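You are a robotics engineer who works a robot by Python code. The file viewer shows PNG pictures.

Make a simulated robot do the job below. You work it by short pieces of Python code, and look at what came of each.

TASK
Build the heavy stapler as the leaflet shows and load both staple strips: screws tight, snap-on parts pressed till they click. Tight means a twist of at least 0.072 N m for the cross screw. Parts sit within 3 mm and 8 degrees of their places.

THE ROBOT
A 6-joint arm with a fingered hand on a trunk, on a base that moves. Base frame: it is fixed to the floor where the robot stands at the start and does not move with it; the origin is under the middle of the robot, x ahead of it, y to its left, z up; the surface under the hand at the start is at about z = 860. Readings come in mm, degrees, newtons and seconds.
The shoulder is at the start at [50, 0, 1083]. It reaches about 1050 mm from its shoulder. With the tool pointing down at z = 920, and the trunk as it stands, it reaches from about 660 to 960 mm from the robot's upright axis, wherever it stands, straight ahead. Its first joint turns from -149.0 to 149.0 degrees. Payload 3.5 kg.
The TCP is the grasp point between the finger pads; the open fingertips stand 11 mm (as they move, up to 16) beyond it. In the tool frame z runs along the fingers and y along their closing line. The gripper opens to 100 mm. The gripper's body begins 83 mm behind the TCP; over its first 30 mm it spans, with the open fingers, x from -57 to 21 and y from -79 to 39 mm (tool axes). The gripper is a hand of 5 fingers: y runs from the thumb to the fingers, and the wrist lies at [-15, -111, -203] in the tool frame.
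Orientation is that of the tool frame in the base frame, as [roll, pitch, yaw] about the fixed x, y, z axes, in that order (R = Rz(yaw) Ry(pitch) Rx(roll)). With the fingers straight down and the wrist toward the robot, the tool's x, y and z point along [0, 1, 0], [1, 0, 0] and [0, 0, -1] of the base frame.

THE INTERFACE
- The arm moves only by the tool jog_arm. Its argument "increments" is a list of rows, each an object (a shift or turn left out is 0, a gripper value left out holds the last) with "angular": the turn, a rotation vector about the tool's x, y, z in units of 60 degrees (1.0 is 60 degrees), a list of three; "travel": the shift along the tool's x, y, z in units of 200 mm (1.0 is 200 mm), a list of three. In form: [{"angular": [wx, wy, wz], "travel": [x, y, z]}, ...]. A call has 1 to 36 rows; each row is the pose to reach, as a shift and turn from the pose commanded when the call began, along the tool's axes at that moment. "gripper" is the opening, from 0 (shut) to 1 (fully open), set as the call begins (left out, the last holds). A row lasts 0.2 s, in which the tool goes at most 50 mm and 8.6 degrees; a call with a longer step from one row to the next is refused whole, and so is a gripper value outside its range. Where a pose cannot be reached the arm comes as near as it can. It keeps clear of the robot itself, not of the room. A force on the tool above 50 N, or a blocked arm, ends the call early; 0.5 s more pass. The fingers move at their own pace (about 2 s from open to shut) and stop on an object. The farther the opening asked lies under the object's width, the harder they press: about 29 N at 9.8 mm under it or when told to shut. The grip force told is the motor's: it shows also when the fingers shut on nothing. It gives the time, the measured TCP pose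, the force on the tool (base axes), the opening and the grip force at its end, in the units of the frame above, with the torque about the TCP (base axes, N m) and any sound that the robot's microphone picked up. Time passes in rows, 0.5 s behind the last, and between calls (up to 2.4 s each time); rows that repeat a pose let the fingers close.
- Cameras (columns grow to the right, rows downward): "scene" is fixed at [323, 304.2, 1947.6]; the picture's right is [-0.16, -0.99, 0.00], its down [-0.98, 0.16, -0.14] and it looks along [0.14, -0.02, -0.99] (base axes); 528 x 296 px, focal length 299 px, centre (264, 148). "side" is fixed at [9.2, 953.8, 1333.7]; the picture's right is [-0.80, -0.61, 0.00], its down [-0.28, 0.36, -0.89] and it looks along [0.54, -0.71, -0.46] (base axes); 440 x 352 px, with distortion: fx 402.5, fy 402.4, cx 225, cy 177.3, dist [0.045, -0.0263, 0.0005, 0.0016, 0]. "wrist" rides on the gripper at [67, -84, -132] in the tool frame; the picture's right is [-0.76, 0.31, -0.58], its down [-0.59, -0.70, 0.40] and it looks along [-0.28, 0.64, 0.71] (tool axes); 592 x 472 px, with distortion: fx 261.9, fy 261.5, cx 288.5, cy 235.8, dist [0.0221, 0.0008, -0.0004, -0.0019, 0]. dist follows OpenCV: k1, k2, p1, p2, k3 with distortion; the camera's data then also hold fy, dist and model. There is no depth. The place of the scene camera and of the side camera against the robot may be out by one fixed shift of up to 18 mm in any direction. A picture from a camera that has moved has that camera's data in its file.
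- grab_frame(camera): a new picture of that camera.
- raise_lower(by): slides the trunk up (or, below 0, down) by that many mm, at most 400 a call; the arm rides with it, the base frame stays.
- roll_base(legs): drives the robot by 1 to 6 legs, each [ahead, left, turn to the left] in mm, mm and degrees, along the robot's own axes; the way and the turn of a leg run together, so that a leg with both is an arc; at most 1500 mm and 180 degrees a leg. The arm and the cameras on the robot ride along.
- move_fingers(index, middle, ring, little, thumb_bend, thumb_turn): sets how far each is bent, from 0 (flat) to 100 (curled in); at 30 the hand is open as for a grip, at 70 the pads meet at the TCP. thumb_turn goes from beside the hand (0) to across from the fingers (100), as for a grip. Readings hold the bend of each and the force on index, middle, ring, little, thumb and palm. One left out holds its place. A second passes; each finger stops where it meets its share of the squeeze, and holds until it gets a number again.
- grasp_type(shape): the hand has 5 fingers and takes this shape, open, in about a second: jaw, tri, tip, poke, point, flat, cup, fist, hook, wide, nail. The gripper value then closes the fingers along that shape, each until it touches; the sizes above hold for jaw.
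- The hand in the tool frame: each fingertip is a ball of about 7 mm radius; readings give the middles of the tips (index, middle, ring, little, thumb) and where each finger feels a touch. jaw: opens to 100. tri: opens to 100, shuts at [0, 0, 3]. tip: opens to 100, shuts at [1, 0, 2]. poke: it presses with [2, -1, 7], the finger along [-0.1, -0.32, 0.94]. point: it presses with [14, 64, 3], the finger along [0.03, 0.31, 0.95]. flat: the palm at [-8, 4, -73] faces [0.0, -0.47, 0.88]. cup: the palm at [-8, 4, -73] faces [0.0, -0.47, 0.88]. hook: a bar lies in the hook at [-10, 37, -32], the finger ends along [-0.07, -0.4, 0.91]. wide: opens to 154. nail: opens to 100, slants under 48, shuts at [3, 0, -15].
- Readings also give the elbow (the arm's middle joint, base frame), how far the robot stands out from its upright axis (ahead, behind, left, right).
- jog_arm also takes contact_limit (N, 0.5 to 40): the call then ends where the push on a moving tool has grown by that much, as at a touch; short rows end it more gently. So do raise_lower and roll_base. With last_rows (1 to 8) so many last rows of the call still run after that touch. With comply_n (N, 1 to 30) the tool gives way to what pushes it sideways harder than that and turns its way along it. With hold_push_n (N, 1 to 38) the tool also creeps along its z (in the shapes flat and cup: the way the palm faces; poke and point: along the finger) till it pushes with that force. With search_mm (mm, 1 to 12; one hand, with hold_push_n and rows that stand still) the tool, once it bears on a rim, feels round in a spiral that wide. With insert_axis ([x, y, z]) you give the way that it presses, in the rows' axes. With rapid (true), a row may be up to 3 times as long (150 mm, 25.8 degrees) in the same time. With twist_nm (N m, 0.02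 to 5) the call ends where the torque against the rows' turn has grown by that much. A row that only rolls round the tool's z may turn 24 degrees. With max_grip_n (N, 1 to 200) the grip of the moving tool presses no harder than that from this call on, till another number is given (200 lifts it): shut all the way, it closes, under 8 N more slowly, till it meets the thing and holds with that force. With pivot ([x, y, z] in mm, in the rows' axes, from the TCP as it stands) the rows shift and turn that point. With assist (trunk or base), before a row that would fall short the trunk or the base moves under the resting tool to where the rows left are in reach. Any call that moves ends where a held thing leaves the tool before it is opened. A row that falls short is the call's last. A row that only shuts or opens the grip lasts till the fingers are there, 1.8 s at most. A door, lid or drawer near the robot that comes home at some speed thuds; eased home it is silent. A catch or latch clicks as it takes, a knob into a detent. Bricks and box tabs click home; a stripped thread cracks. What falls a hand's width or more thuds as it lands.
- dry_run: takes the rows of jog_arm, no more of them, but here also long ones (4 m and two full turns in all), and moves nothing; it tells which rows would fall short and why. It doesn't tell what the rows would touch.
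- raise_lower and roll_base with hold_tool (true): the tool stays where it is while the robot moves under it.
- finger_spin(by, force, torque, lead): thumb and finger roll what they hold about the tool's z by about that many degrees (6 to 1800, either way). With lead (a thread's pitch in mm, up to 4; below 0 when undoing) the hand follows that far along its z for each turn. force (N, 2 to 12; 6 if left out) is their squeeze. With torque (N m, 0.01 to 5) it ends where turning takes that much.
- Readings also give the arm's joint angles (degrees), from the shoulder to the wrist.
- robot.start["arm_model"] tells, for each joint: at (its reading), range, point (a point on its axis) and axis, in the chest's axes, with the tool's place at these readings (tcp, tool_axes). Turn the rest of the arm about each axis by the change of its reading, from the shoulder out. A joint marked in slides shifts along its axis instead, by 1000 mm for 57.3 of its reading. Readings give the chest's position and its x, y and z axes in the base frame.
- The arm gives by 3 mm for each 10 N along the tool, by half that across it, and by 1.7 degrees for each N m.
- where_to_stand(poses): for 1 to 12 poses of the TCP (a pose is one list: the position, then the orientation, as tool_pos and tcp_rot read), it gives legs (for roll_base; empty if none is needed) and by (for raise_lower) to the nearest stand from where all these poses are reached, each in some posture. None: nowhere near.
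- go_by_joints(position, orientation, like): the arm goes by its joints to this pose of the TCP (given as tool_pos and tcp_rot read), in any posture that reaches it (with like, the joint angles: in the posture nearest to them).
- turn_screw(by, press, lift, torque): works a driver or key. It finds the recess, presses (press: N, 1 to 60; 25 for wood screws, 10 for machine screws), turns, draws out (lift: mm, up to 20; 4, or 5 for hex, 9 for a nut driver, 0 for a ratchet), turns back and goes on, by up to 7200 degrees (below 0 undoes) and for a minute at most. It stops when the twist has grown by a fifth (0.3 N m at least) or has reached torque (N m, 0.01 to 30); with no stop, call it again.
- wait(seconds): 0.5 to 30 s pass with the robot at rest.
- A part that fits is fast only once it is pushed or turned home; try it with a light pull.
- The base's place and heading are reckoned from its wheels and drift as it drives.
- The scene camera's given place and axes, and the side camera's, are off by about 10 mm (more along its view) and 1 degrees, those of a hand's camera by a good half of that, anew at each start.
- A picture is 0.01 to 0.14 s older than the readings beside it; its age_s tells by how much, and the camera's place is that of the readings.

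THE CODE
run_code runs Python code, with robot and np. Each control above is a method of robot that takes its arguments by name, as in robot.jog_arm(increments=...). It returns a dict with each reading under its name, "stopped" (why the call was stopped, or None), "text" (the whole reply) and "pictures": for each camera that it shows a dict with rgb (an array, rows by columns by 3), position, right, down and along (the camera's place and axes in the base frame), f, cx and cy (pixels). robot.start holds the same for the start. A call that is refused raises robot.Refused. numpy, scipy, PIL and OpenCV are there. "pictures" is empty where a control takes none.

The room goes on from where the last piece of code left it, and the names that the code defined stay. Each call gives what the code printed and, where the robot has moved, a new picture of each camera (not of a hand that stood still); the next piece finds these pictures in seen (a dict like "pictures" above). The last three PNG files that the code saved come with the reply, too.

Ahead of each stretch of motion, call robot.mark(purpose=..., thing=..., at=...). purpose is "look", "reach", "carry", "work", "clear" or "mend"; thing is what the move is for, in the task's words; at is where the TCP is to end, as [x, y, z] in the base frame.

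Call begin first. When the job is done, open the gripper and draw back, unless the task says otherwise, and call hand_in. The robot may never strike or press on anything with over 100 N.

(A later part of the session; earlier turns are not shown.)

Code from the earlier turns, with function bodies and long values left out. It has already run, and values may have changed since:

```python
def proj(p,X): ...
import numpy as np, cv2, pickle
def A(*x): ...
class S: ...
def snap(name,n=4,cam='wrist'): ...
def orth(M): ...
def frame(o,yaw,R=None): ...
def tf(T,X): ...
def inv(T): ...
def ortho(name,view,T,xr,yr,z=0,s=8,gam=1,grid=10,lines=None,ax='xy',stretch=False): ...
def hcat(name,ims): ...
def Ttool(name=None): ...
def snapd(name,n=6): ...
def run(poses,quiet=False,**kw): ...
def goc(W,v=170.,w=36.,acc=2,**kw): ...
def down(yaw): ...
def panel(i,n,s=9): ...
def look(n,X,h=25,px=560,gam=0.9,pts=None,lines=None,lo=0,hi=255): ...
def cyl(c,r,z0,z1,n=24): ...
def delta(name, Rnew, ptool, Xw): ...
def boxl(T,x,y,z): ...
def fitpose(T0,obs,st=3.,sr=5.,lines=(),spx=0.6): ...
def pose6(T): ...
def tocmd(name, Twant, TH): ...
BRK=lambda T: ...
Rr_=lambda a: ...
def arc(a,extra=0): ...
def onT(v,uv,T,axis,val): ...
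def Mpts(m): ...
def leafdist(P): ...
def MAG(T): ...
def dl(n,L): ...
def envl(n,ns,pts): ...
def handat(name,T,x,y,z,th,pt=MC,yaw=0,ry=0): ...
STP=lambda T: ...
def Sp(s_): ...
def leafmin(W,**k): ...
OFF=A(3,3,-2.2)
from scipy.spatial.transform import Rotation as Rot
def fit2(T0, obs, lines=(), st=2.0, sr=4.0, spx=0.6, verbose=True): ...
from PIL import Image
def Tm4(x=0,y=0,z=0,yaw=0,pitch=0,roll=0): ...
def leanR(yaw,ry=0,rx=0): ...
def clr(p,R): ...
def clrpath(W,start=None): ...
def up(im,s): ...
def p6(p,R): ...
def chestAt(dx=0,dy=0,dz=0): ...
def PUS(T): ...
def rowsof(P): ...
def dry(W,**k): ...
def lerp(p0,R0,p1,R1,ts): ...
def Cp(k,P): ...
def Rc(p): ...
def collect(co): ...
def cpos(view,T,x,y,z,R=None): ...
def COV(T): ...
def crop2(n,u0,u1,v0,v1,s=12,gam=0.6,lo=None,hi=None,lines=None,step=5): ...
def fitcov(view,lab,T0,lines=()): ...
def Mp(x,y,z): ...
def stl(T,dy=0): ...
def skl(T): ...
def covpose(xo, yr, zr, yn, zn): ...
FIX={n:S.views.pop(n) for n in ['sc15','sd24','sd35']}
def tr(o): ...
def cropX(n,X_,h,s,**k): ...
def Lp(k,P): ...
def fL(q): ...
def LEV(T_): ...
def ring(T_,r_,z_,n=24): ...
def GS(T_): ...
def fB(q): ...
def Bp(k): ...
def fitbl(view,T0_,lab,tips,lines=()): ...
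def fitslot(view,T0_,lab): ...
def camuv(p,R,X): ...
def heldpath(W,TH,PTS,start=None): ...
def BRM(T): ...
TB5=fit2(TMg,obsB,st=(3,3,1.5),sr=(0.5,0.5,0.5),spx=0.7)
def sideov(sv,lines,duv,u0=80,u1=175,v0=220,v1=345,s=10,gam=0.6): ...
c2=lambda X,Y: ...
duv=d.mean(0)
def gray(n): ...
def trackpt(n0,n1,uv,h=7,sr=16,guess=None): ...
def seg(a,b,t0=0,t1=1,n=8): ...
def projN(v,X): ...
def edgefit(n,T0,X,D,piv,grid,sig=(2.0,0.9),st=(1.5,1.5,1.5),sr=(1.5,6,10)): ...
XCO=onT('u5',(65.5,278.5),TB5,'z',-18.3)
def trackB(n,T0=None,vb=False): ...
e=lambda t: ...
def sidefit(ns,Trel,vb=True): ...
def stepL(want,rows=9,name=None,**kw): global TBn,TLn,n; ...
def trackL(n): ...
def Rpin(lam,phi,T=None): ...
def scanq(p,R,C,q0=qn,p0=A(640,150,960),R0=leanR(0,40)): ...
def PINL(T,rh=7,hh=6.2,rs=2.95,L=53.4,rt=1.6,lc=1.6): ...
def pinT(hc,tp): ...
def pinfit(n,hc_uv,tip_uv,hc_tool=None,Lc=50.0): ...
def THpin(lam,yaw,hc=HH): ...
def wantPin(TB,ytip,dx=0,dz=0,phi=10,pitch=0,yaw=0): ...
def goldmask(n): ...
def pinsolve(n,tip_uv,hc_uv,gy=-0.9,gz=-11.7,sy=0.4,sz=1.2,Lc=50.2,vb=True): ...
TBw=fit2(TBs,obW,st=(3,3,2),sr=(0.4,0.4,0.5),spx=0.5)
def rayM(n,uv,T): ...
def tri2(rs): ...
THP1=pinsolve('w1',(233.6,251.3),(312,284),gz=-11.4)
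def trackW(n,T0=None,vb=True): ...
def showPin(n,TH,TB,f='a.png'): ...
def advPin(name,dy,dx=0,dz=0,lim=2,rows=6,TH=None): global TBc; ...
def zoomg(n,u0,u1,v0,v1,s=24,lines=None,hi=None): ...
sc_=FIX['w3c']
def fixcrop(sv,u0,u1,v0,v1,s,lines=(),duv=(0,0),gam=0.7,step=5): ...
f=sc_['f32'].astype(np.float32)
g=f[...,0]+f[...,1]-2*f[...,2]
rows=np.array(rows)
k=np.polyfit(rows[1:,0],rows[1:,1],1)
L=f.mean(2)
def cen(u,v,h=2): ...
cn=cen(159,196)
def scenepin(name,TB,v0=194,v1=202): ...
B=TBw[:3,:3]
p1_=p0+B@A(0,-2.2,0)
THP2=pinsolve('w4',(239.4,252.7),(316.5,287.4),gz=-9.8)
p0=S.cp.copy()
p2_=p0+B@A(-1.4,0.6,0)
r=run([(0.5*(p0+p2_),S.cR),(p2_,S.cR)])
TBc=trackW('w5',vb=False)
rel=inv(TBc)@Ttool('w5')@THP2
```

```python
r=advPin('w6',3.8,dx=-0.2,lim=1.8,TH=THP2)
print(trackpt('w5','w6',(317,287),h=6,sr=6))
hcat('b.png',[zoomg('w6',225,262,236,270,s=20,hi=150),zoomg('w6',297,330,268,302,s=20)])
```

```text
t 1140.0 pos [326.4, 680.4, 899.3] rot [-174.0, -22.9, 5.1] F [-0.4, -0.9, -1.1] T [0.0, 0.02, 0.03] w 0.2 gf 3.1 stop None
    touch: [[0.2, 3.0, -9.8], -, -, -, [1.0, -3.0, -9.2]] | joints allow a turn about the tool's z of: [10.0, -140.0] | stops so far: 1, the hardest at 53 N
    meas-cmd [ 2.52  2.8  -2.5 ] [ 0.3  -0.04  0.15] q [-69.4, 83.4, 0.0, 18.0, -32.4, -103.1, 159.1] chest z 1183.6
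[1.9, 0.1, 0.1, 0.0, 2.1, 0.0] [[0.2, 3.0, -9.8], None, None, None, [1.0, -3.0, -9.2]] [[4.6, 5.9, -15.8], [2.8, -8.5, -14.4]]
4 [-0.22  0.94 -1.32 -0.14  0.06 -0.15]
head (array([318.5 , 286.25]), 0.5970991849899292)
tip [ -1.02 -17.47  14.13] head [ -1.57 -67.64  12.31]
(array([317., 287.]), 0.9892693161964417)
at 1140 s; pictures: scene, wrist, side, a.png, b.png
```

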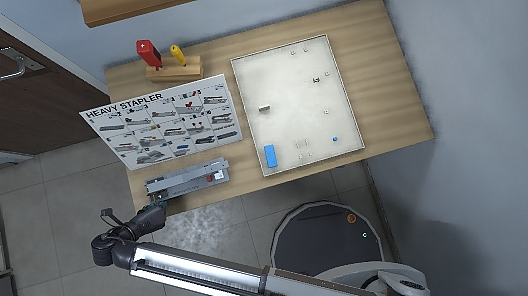

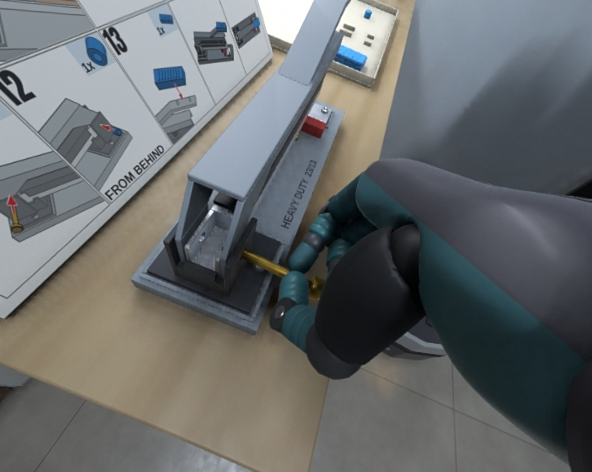

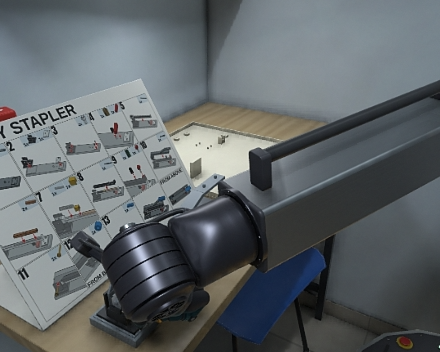

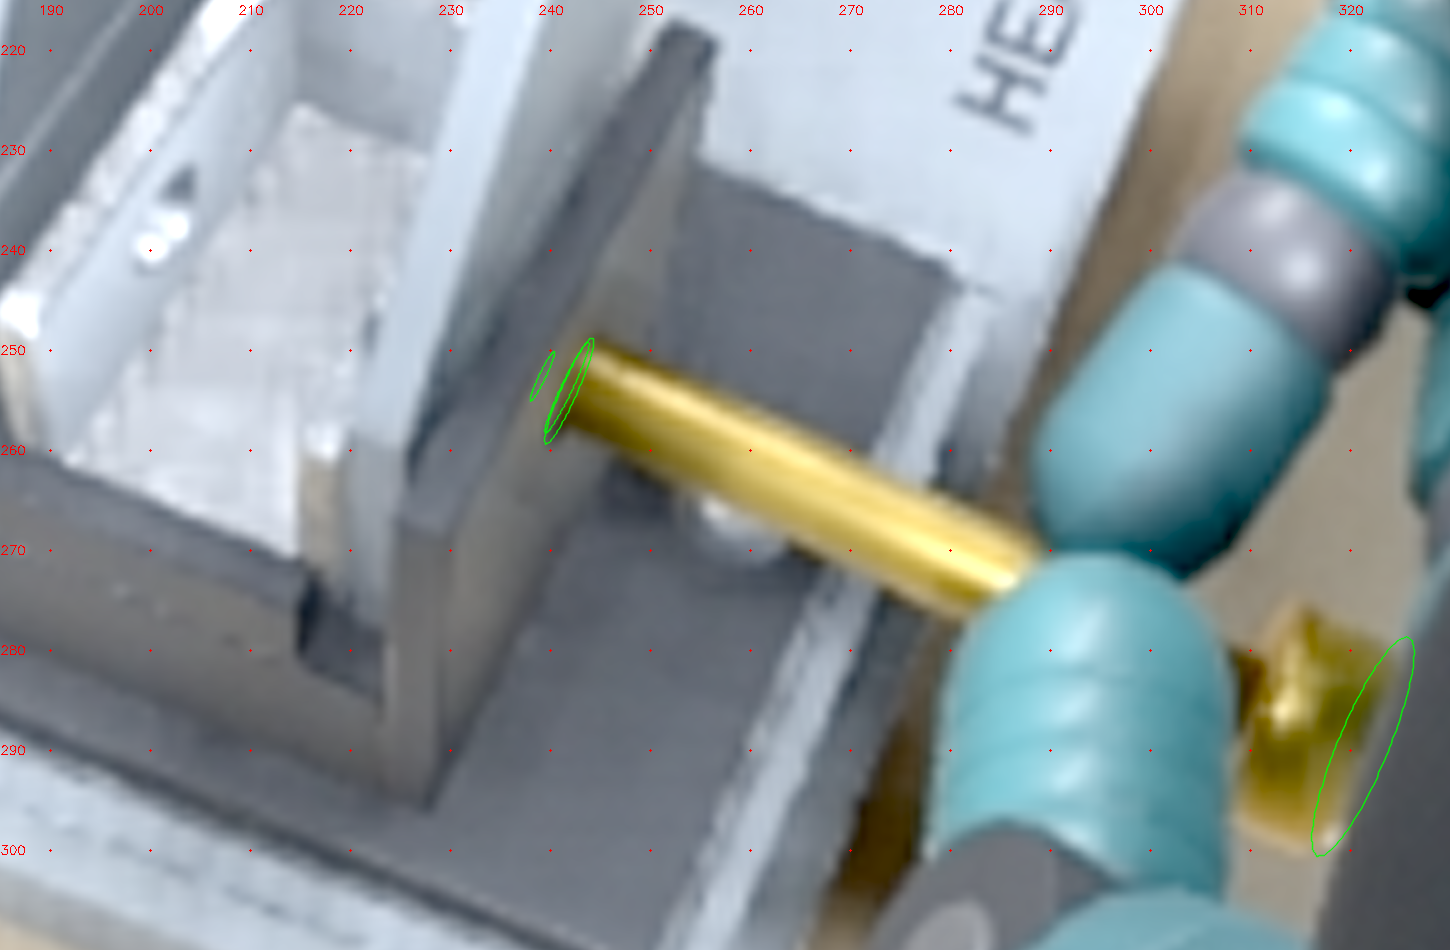

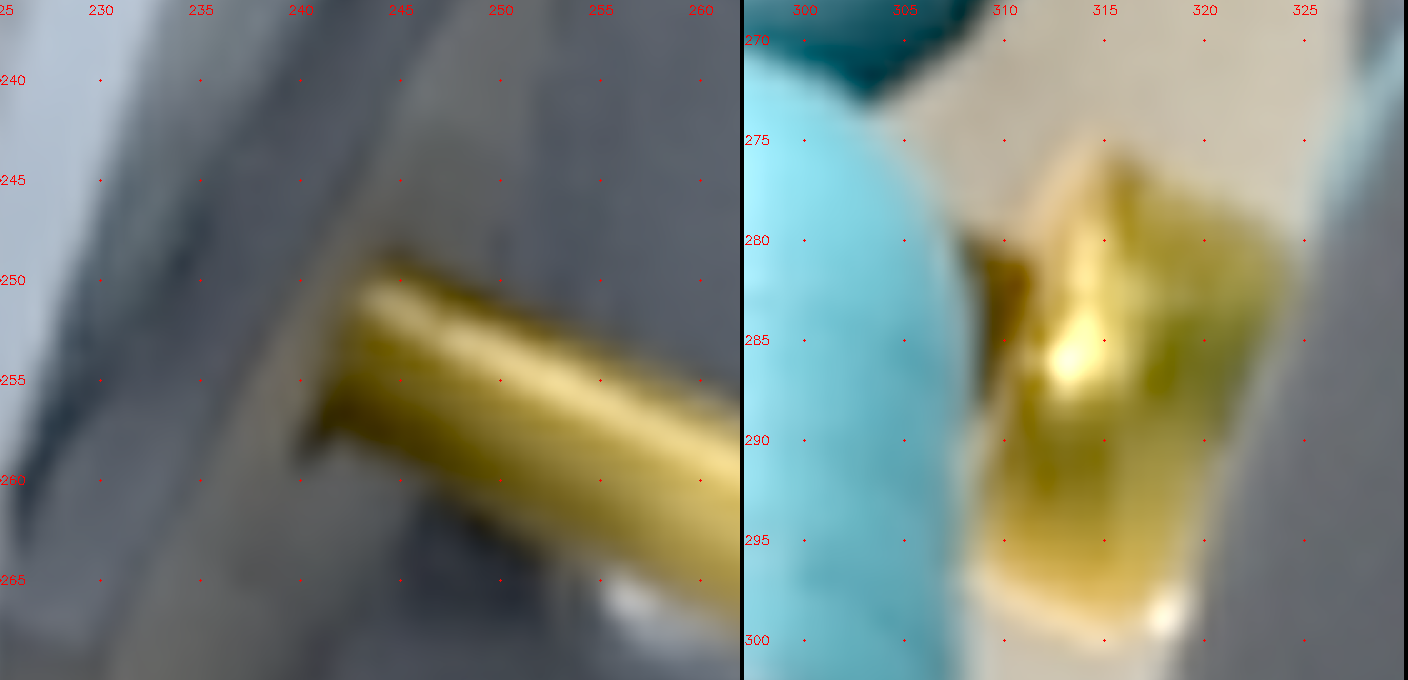

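```python
r=advPin('w7',6,dx=-0.4,lim=1.8,TH=THP2)
print(trackpt('w5','w7',(317,287),h=6,sr=6))
```

```text
t 1141.7 pos [331.9, 681.6, 900.0] rot [-174.0, -22.9, 5.1] F [-0.1, -0.7, 0.1] T [-0.01, 0.01, 0.03] w 0.2 gf 3.1 stop None
    touch: [[1.1, 1.9, -10.1], -, -, -, [2.4, -3.3, -10.3]] | joints allow a turn about the tool's z of: [10.0, -140.0] | stops so far: 1, the hardest at 53 N
    meas-cmd [ 2.13  2.77 -1.86] [ 0.3  -0.04  0.15] q [-69.0, 83.4, 0.0, 18.2, -32.6, -103.0, 158.7] chest z 1183.6
[2.5, 0.0, 0.0, 0.1, 2.7, 0.0] [[1.1, 1.9, -10.1], None, None, None, [2.4, -3.3, -10.3]] [[4.9, 5.2, -16.1], [2.7, -8.7, -15.2]]
2 [ 0.29  0.6  -1.56 -0.09 -0.03  0.02]
head (array([317.75, 286.  ]), 0.6367138028144836)
tip [ -2.09 -11.31  14.96] head [ -2.81 -61.47  13.23]
(array([316.25, 287.  ]), 0.9823752641677856)
at 1142 s; pictures: scene, wrist, side, a.png
```

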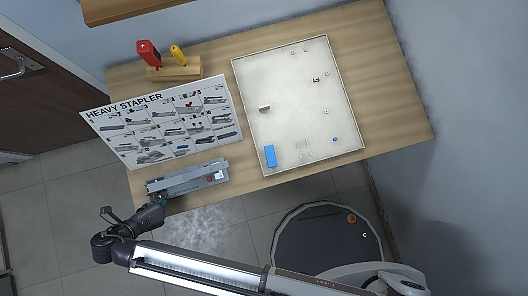

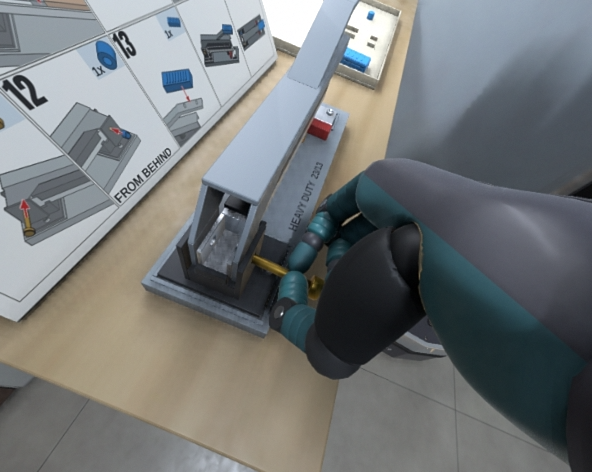

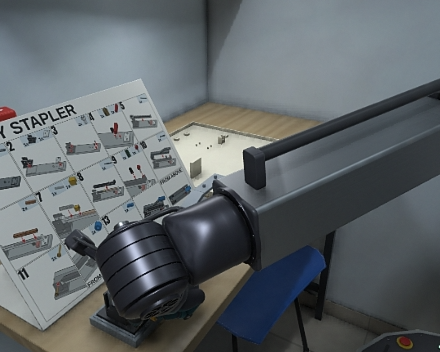

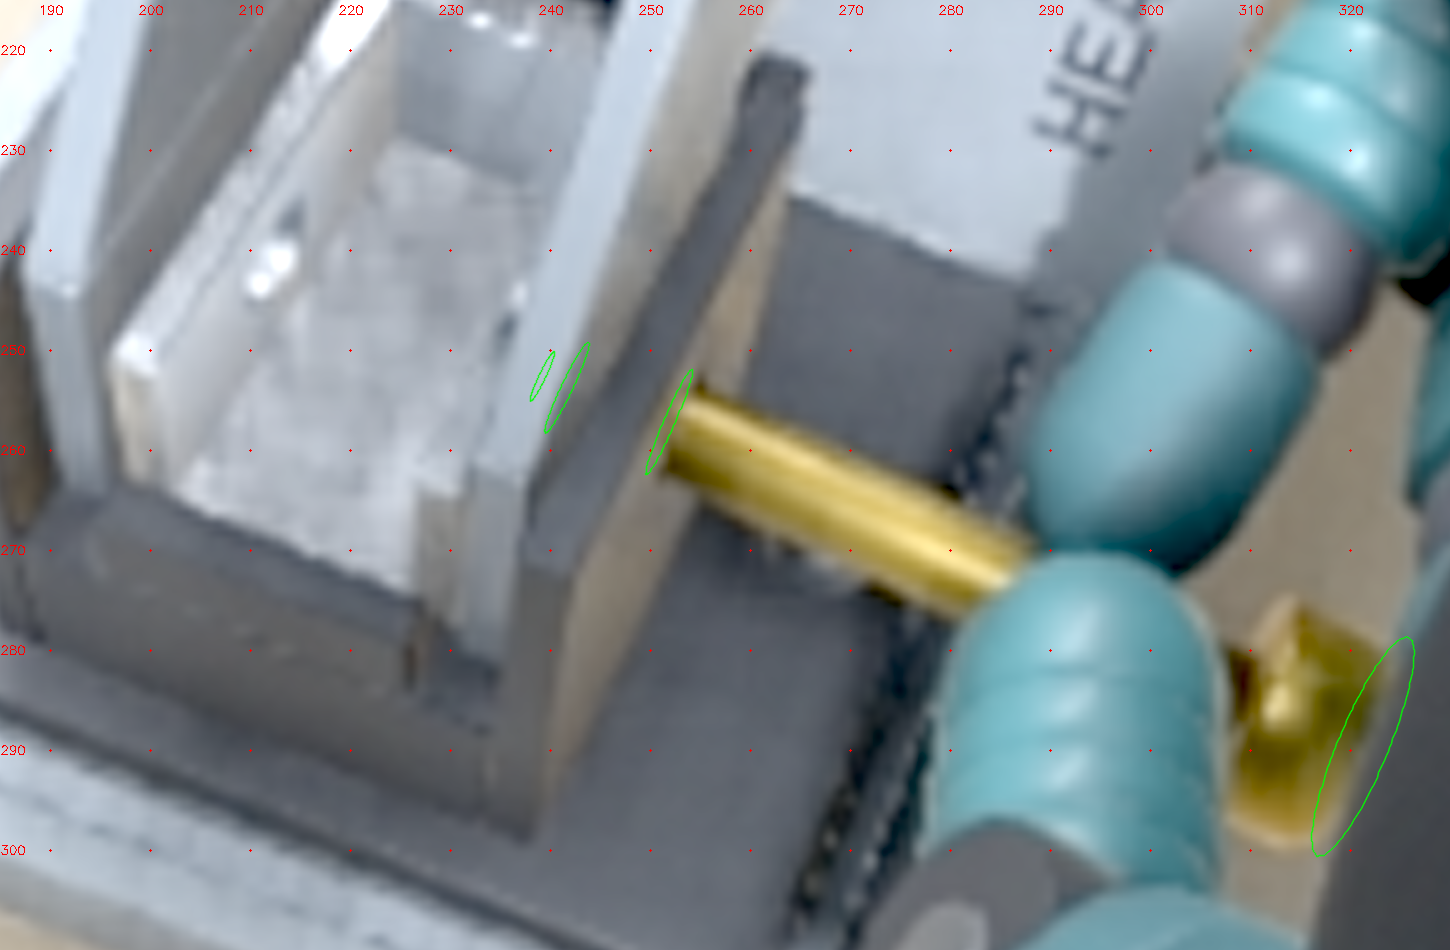

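```python
def advPin(name,dy,dx=0,dz=0,dphi=0,lim=1.8,rows=7,ref='w5'):
    global TBc
    d=B@A(dx,dy,dz); g=A(3,-0.8,-10); Rn=Rot.from_rotvec(B[:,1]*np.radians(dphi)).as_matrix()@S.cR
    p=S.cp+S.cR@g+d-Rn@g
    robot.mark(purpose='work',thing='hinge pin',at=(p+OFF).round().tolist())
    r=run(lerp(S.cp,S.cR,p,Rn,np.linspace(0,1,rows+1)[1:]),contact_limit=lim)
    print(r['finger forces'],r.get('touch'),np.array(r['fingertips'])[[0,4]].tolist())
    snapd(name,10); print('head',trackpt(ref,name,(317,287),h=6,sr=6))
    Image.fromarray(crop2(name,195,335,215,315,s=10,gam=0.6,step=10)).save('a.png'); return r
r=advPin('w8',9,dx=0.2,dphi=3)
```

```text
t 1143.6 pos [340.0, 682.5, 901.0] rot [-171.0, -22.6, 3.9] F [0.0, -0.5, -0.1] T [0.01, -0.02, -0.03] w 0.2 gf 3.1 stop None
    touch: [[0.8, 1.9, -9.9], -, -, -, [1.3, -3.1, -9.4]] | joints allow a turn about the tool's z of: [10.0, -140.0] | stops so far: 1, the hardest at 53 N
    meas-cmd [ 1.37  2.08 -0.98] [0.07 0.06 0.07] q [-68.1, 83.7, 0.0, 18.0, -31.0, -100.7, 158.9] chest z 1183.6
[2.6, 0.0, 0.0, 0.1, 2.8, 0.0] [[0.8, 1.9, -9.9], None, None, None, [1.3, -3.1, -9.4]] [[4.9, 5.2, -16.1], [2.7, -8.7, -15.2]]
head (array([316.  , 287.25]), 0.9709416627883911)
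at 1144 s; pictures: scene, wrist, side, a.png
```

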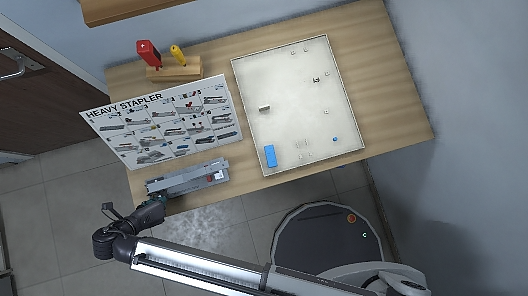

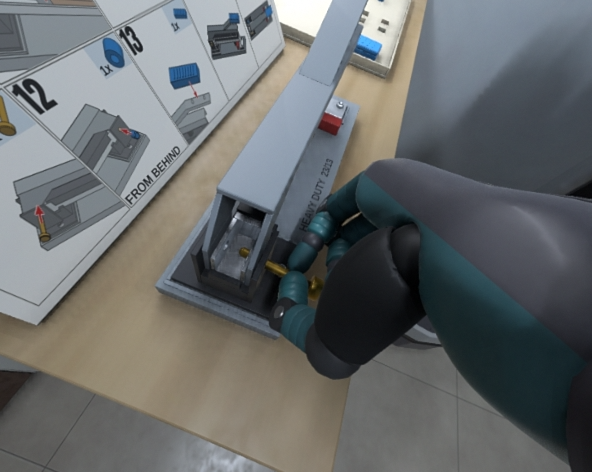

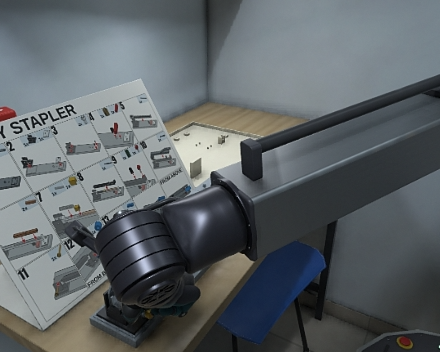

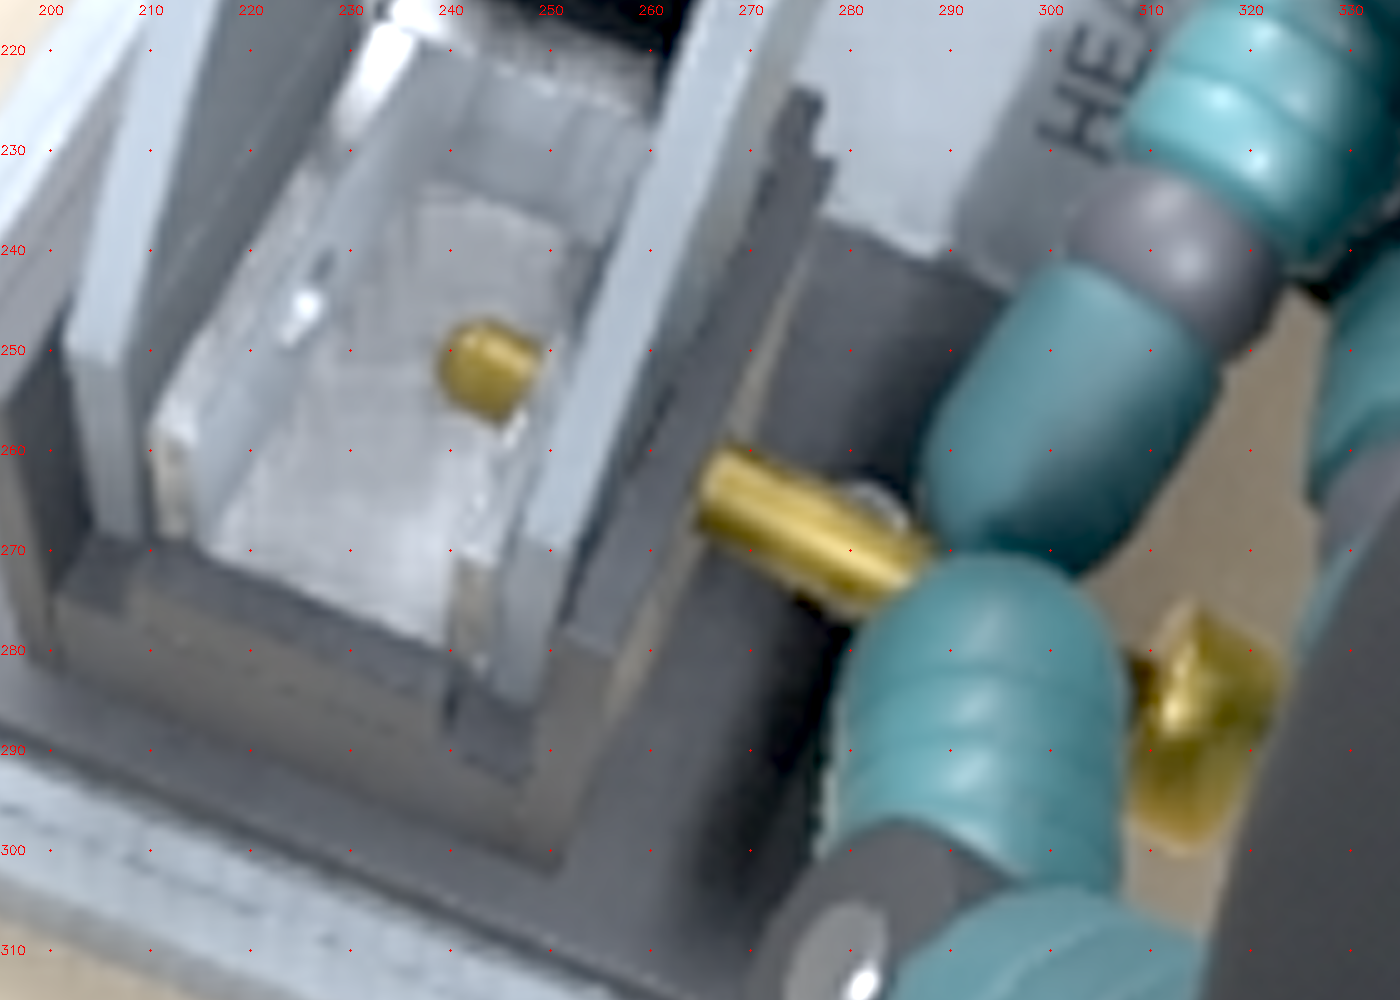

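```python
r=advPin('w9',12,dphi=3,lim=2.5,rows=8)
```

```text
t 1146.0 pos [351.4, 685.4, 900.5] rot [-168.0, -22.4, 2.5] F [-0.8, -0.5, 0.7] T [-0.01, 0.02, 0.0] w 0.2 gf 2.8 stop stopped in row 8: the force on the tool changed by as much as was asked; the commanded pose now lies on the row's line, as far along as the tool got
    touch: [[1.0, 2.2, -10.1], -, -, -, [-1.2, -2.8, -8.2]] | joints allow a turn about the tool's z of: [10.0, -140.0] | stops so far: 1, the hardest at 53 N | stopped in row 8: the force on the tool changed by as much as was asked; the commanded pose now lies on the row's line, as far along as the tool got
    meas-cmd [ 3.   3.  -2.2] [-0.15 -0.   -0.21] q [-67.1, 84.0, 0.0, 17.8, -29.7, -98.3, 159.1] chest z 1183.6
[3.2, 0.1, 0.1, 0.1, 2.9, 0.0] [[1.0, 2.2, -10.1], None, None, None, [-1.2, -2.8, -8.2]] [[4.9, 5.7, -17.2], [2.7, -8.7, -15.2]]
head (array([323.  , 285.75]), 0.5160121917724609)
at 1146 s; pictures: scene, wrist, side, a.png
```

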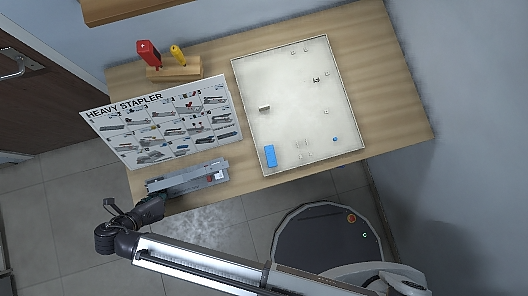

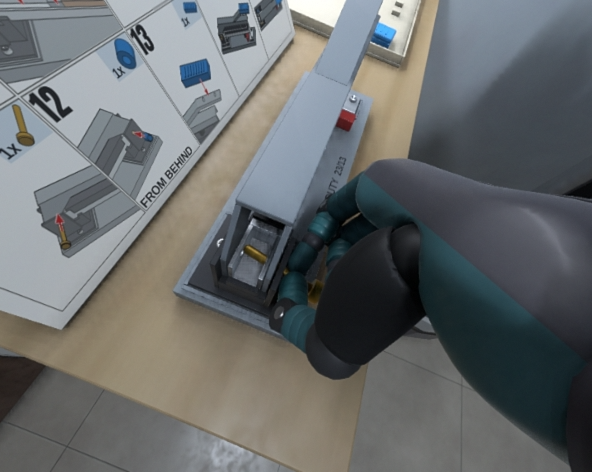

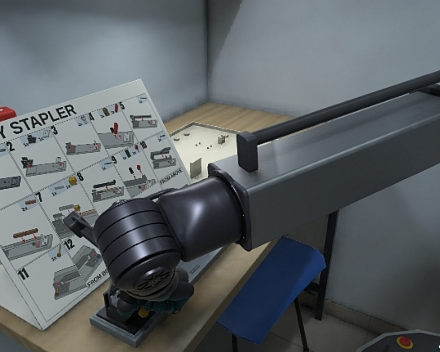

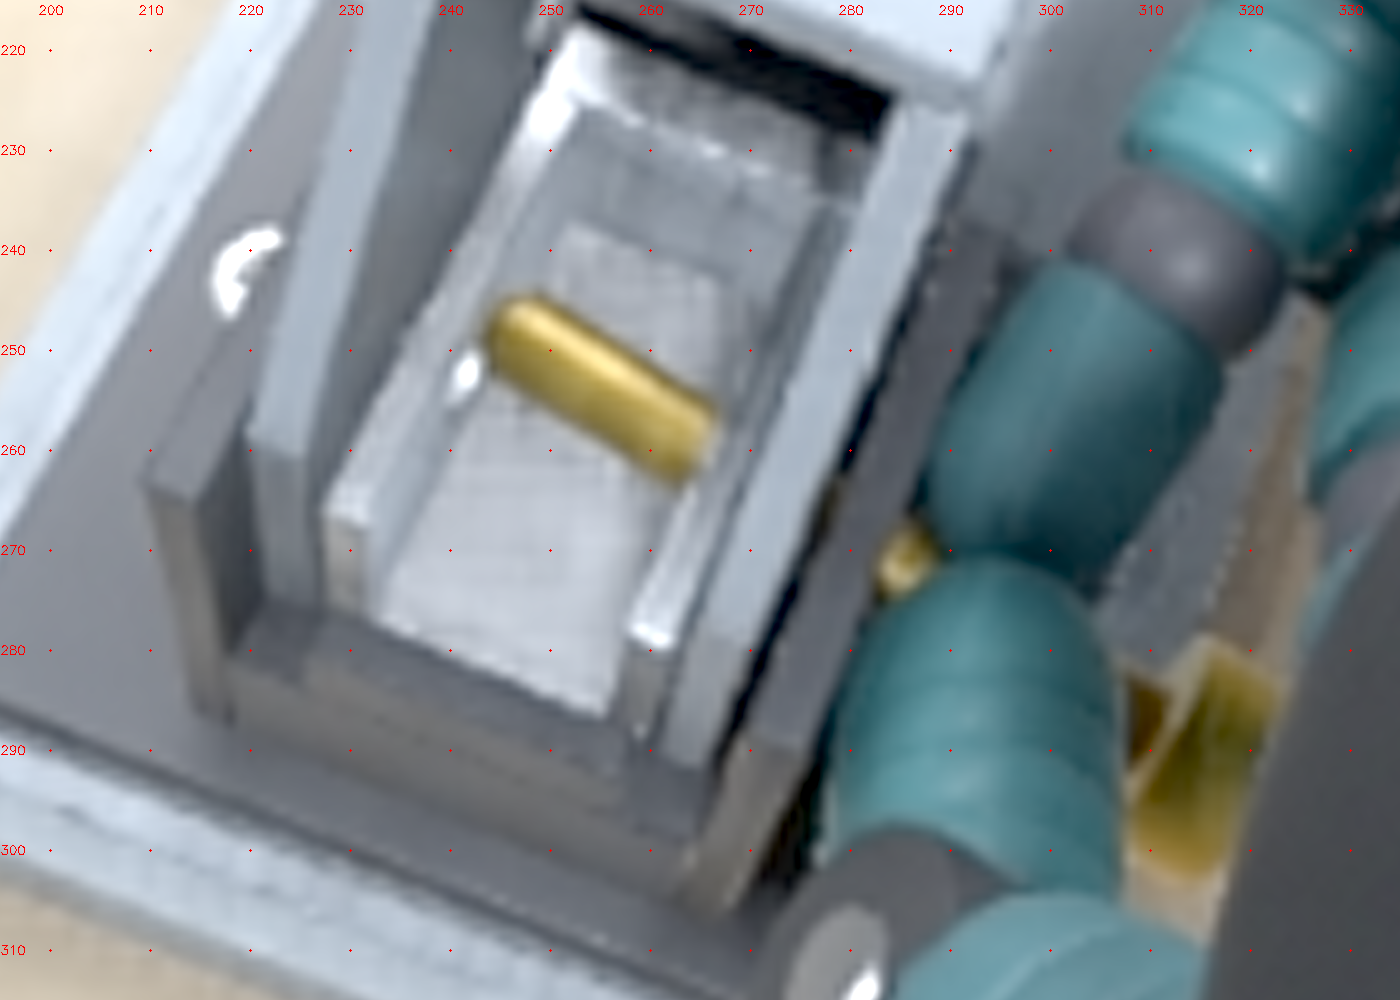

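```python
S.cR=orth(Rot.from_rotvec(-np.radians(A(0.1,0,0))).as_matrix()@S.cR)
robot.mark(purpose='reach',thing='hinge pin head',at=(S.cp+OFF+S.cR@A(-14,-2,-20)).round().tolist())
r=run([(S.cp-B@A(0,0.5,0),S.cR)],gripper=0.22,quiet=True)
p=S.cp+S.cR@A(-13.5,-1.5,-20)
r=goc([(p,S.cR)],v=35)
r=robot.grasp_type(shape='tip'); S.last=r
snapd('w10',10); TBc=trackW('w10',vb=True)
Image.fromarray(crop2('w10',175,325,215,330,s=9.5,gam=0.6,step=10,lines=BRM(TBc))).save('a.png')
```

```text
t 1149.0 pos [330.7, 682.1, 914.1] rot [-168.0, -22.4, 2.5] F [0.7, 0.6, 0.2] T [0.03, -0.03, 0.01] w 21.6 gf 0.1 stop None
    joints allow a turn about the tool's z of: [10.0, -140.0] | stops so far: 1, the hardest at 53 N
    meas-cmd [ 2.7   3.42 -1.82] [-0.05 -0.   -0.21] q [-68.4, 84.9, 0.0, 17.2, -29.5, -99.7, 159.8] chest z 1183.6
[5.  3.5] 0.84 | [1. 0.] 0.93 | [-0.8 -0.8] 0.47 | [0.  1.2] 0.9 | [-0.8 -2.5] 0.78 | 2 [ 0.25 -0.5  -1.27  0.06  0.1  -0.02]
at 1150 s; pictures: scene, wrist, side, a.png
```

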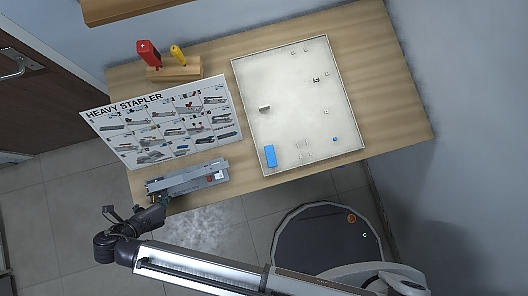

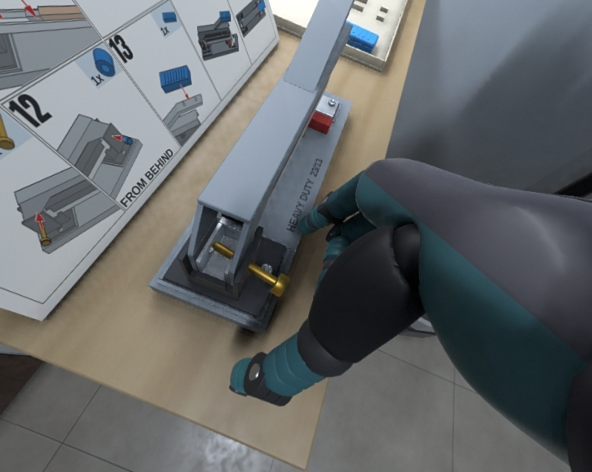

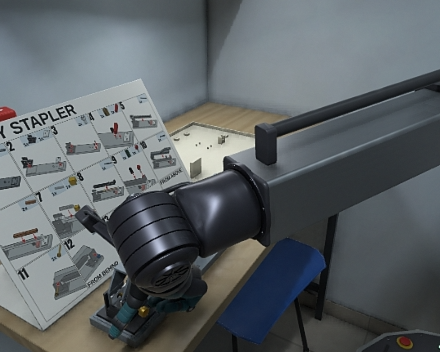

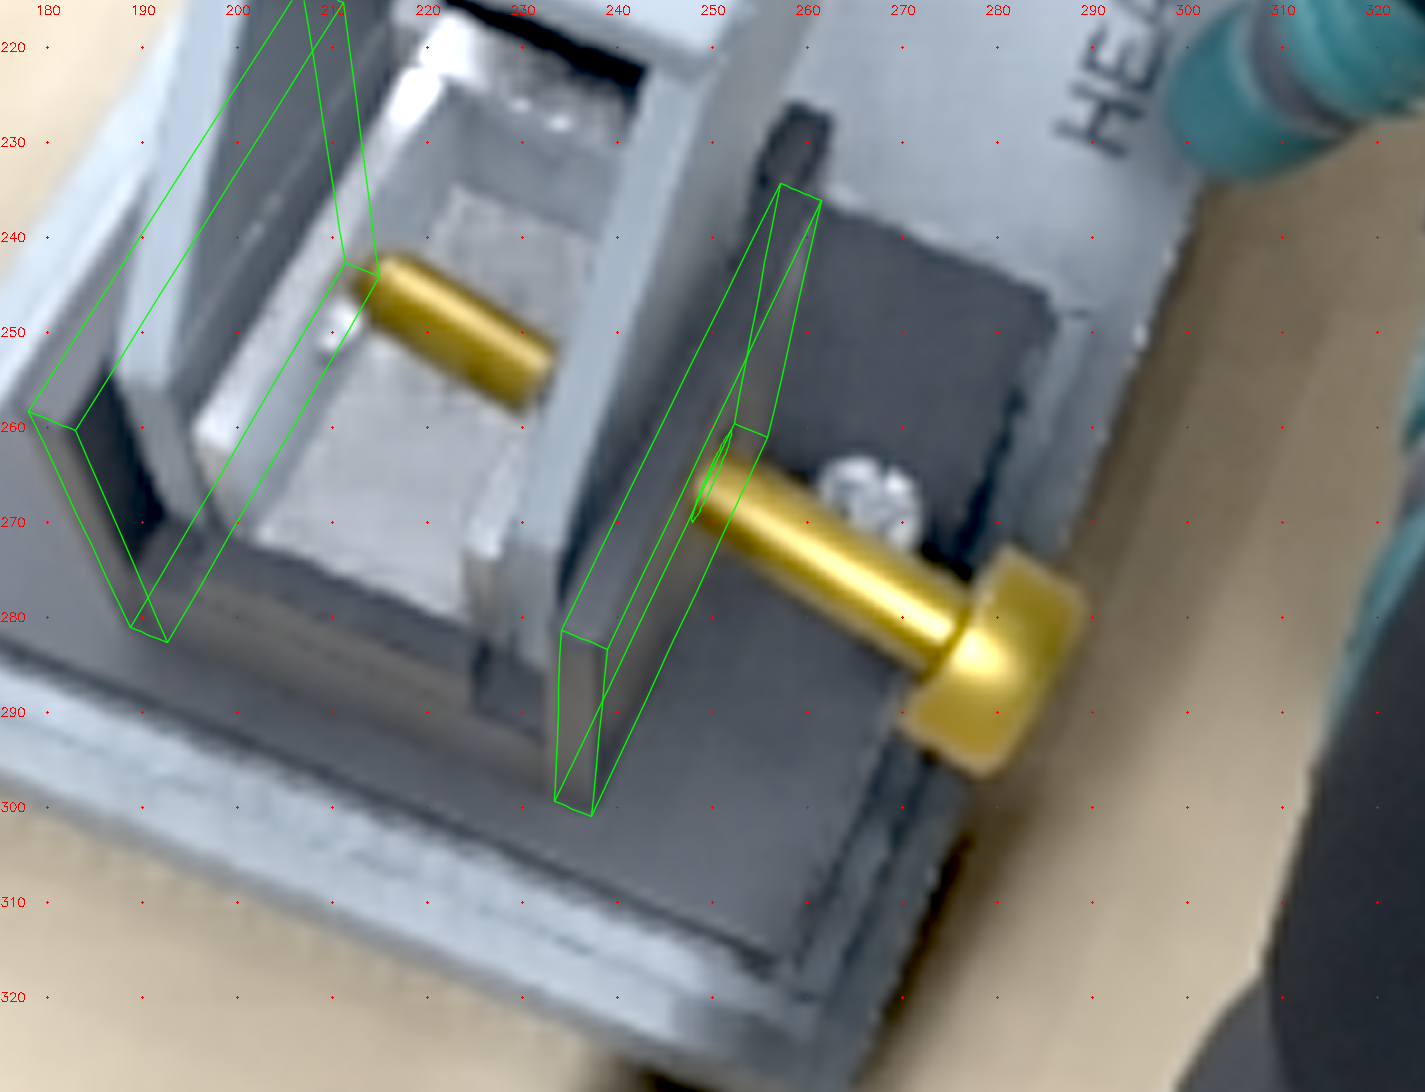

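```python
p_=snap('w10s',16,'side'); FIX['w10s']=S.views.pop('w10s'); sv=FIX['w10s']
HR=[ring(TB5@frame(A(0.4,-42.4,11),0,Rot.from_euler('x',-90,degrees=True).as_matrix()),7,z) for z in (-3.1,3.1)]
Image.fromarray(fixcrop(sv,120,165,292,335,24,lines=HR,duv=duv)).save('a.png')
n='w10'
obW2=[(n,(-17.5,-18.7,25.3),(239.3,284)),(n,(-17.5,-15.7,25.3),(234.3,282)),(n,(-17.5,-18.7,-18.3),(237.7,301.3)),(n,XCO,(286,246.7)),(n,(0.55,7.95,11.05),(211.3,247.3)),(n,(-17.5,15.7,25.3),(183,260))]
TBx=fit2(TBw,obW2,st=(1.5,1.5,1.5),sr=(0.25,0.25,0.25),spx=0.6)
print(rayM(n,(279.3,284.7),TBx),[onT(n,(279.3,284.7),TBx,'z',z) for z in (11,9,7)])
print([onT(n,(212,244.3),TBx,'z',z) for z in (11,13)])
```

```text
dq [-0.2  -0.74  0.32  0.17  0.07 -0.07] sd [0.32 0.21 0.91 0.22 0.21 0.21] res [-0.2 -0.5 -0.1 -0.5 -0.4 -0.1  0.5 -0.7  0.9  1.7 -0.5  0.1]
(array([-58.62, -33.22, 172.48]), array([ 0.32, -0.04, -0.95])) [array([ -4.29, -40.83,  11.  ]), array([ -3.62, -40.92,   9.  ]), array([ -2.95, -41.01,   7.  ])]
[array([ 3.49,  9.61, 11.  ]), array([ 2.72,  9.08, 13.  ])]
at 1150 s; pictures: a.png
```

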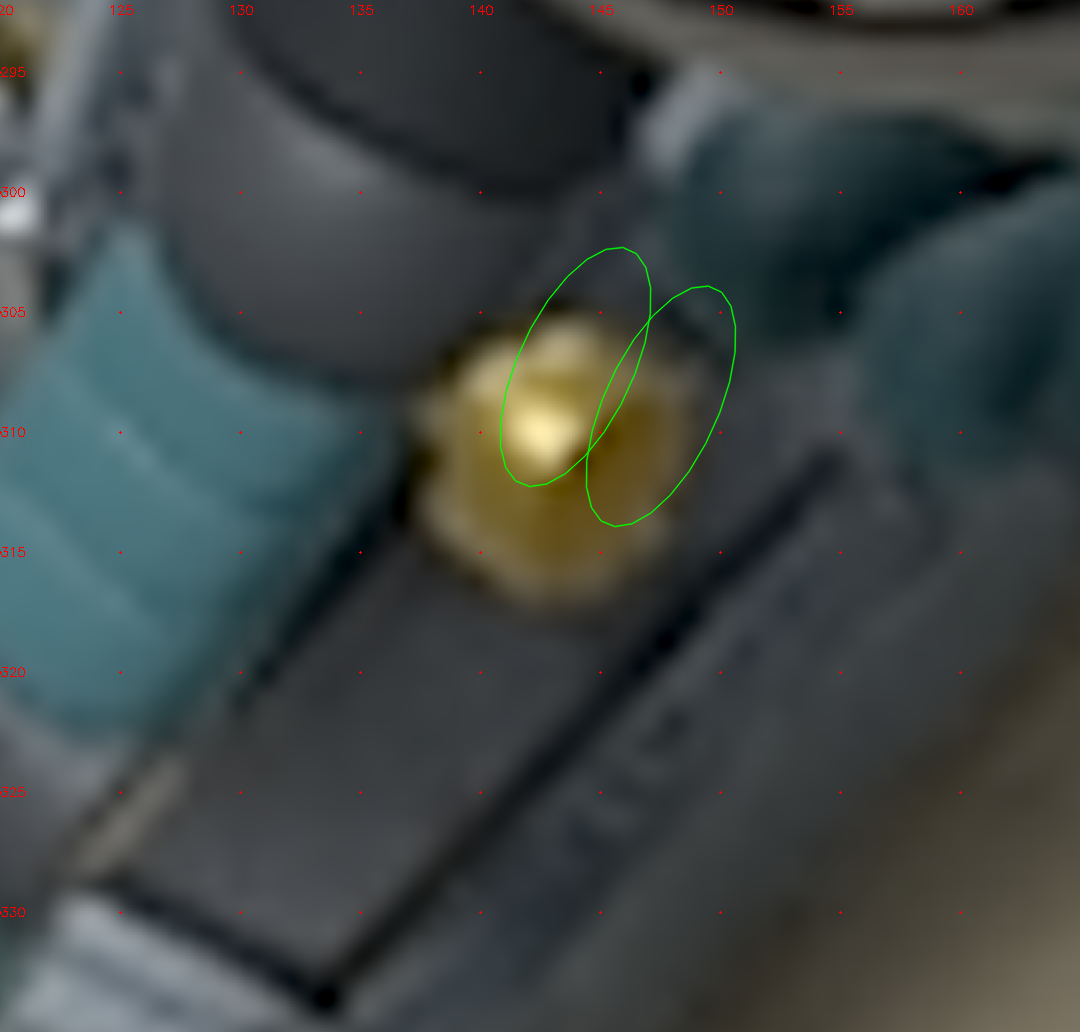

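```python
def lugs(n,TB):
    a=ortho(None,n,TB,(-22,22),(-22,22),z=19.9,s=17,gam=0.8,grid=5,ax='xy',stretch=True); return a
TBx=fit2(TBw,obW2[:4]+obW2[5:],st=(1.5,1.5,1.5),sr=(0.25,0.25,0.25),spx=0.6)
hcat('a.png',[lugs('w1',TBw),lugs('w10',TBx)])
```

```text
dq [-0.06 -0.8  -0.69  0.08  0.08 -0.06] sd [0.33 0.22 0.96 0.23 0.21 0.21] res [-0.1 -0.2 -0.  -0.3 -0.2  0.1  0.4 -0.3 -0.1  0.6]
at 1150 s; pictures: a.png
```

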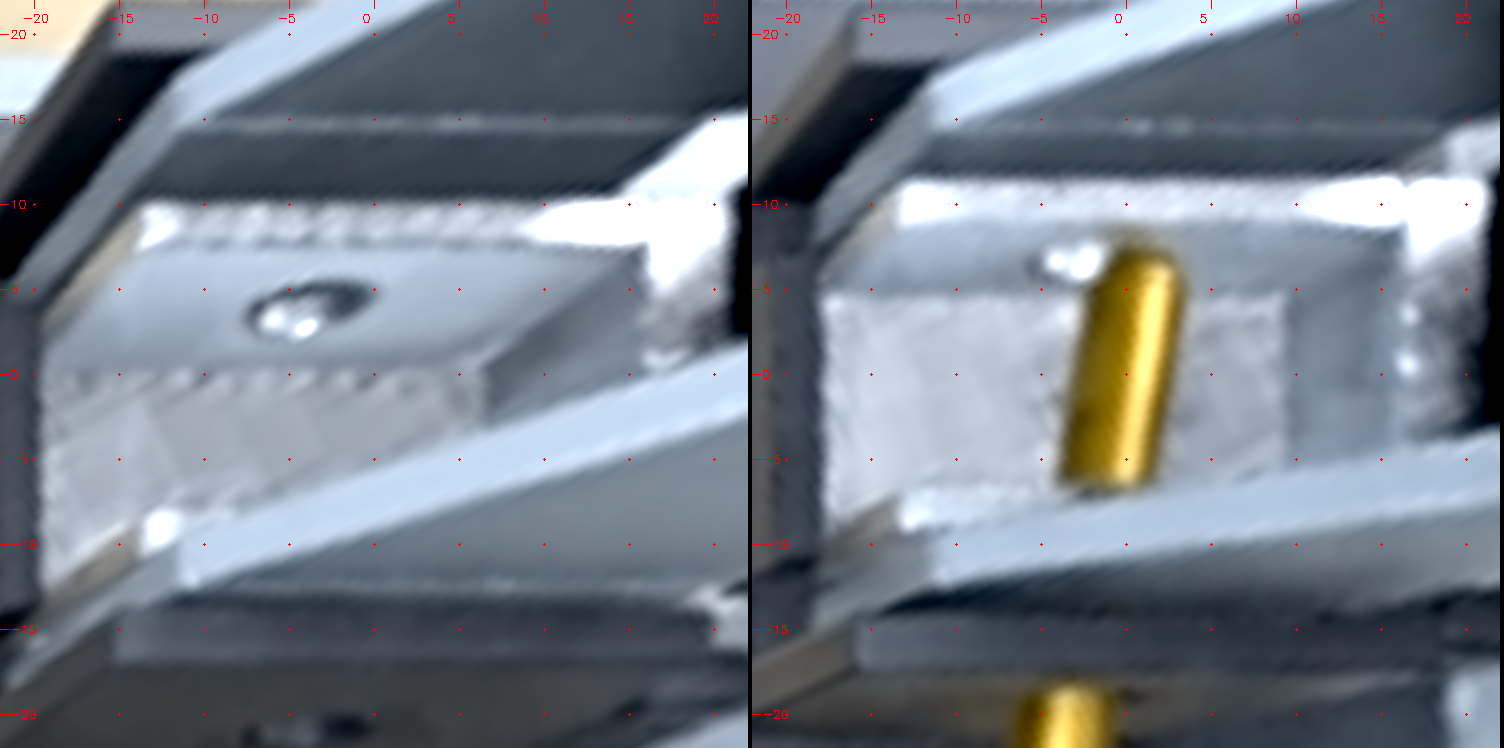

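```python
Xh=tf(TBx,A(-3.3,-41.2,8.3))
p=delta('w10',S.cR,A(0.5,0.0,2.8),Xh); print(S.cR.T@(p-S.cp))
robot.mark(purpose='reach',thing='hinge pin head',at=(p+OFF).round().tolist())
r=run(lerp(S.cp,S.cR,p,S.cR,[0.2,0.4,0.6,0.8,0.95,1,1,1]),gripper=0.21,max_grip_n=8)
snapd('w11',8); tips=np.array(r['fingertips'])[[0,4]]; print(tips.tolist(),tf(inv(Ttool('w11')),Xh))
Image.fromarray(crop2('w11',195,325,230,330,s=10,gam=0.6,step=10,lines=[tf(Ttool('w11'),tips)])).save('a.png')
```

```text
[-0.76  1.18  5.81]
t 1152.0 pos [331.9, 681.6, 907.5] rot [-168.0, -22.4, 2.5] F [-1.1, -0.2, 0.0] T [-0.03, -0.02, -0.04] w 23.4 gf 0.1 stop None
    mean force: [0.19, -0.13, 0.09] | joints allow a turn about the tool's z of: [10.0, -140.0] | stops so far: 1, the hardest at 53 N
    meas-cmd [ 2.35  2.78 -2.66] [-0.05 -0.   -0.21] q [-68.3, 84.5, 0.0, 17.2, -29.5, -99.3, 159.9] chest z 1183.6
[[-0.2, 16.7, 2.5], [-0.5, -19.6, 3.0]] [ 0.92 -0.74  2.53]
at 1152 s; pictures: scene, wrist, side, a.png
```

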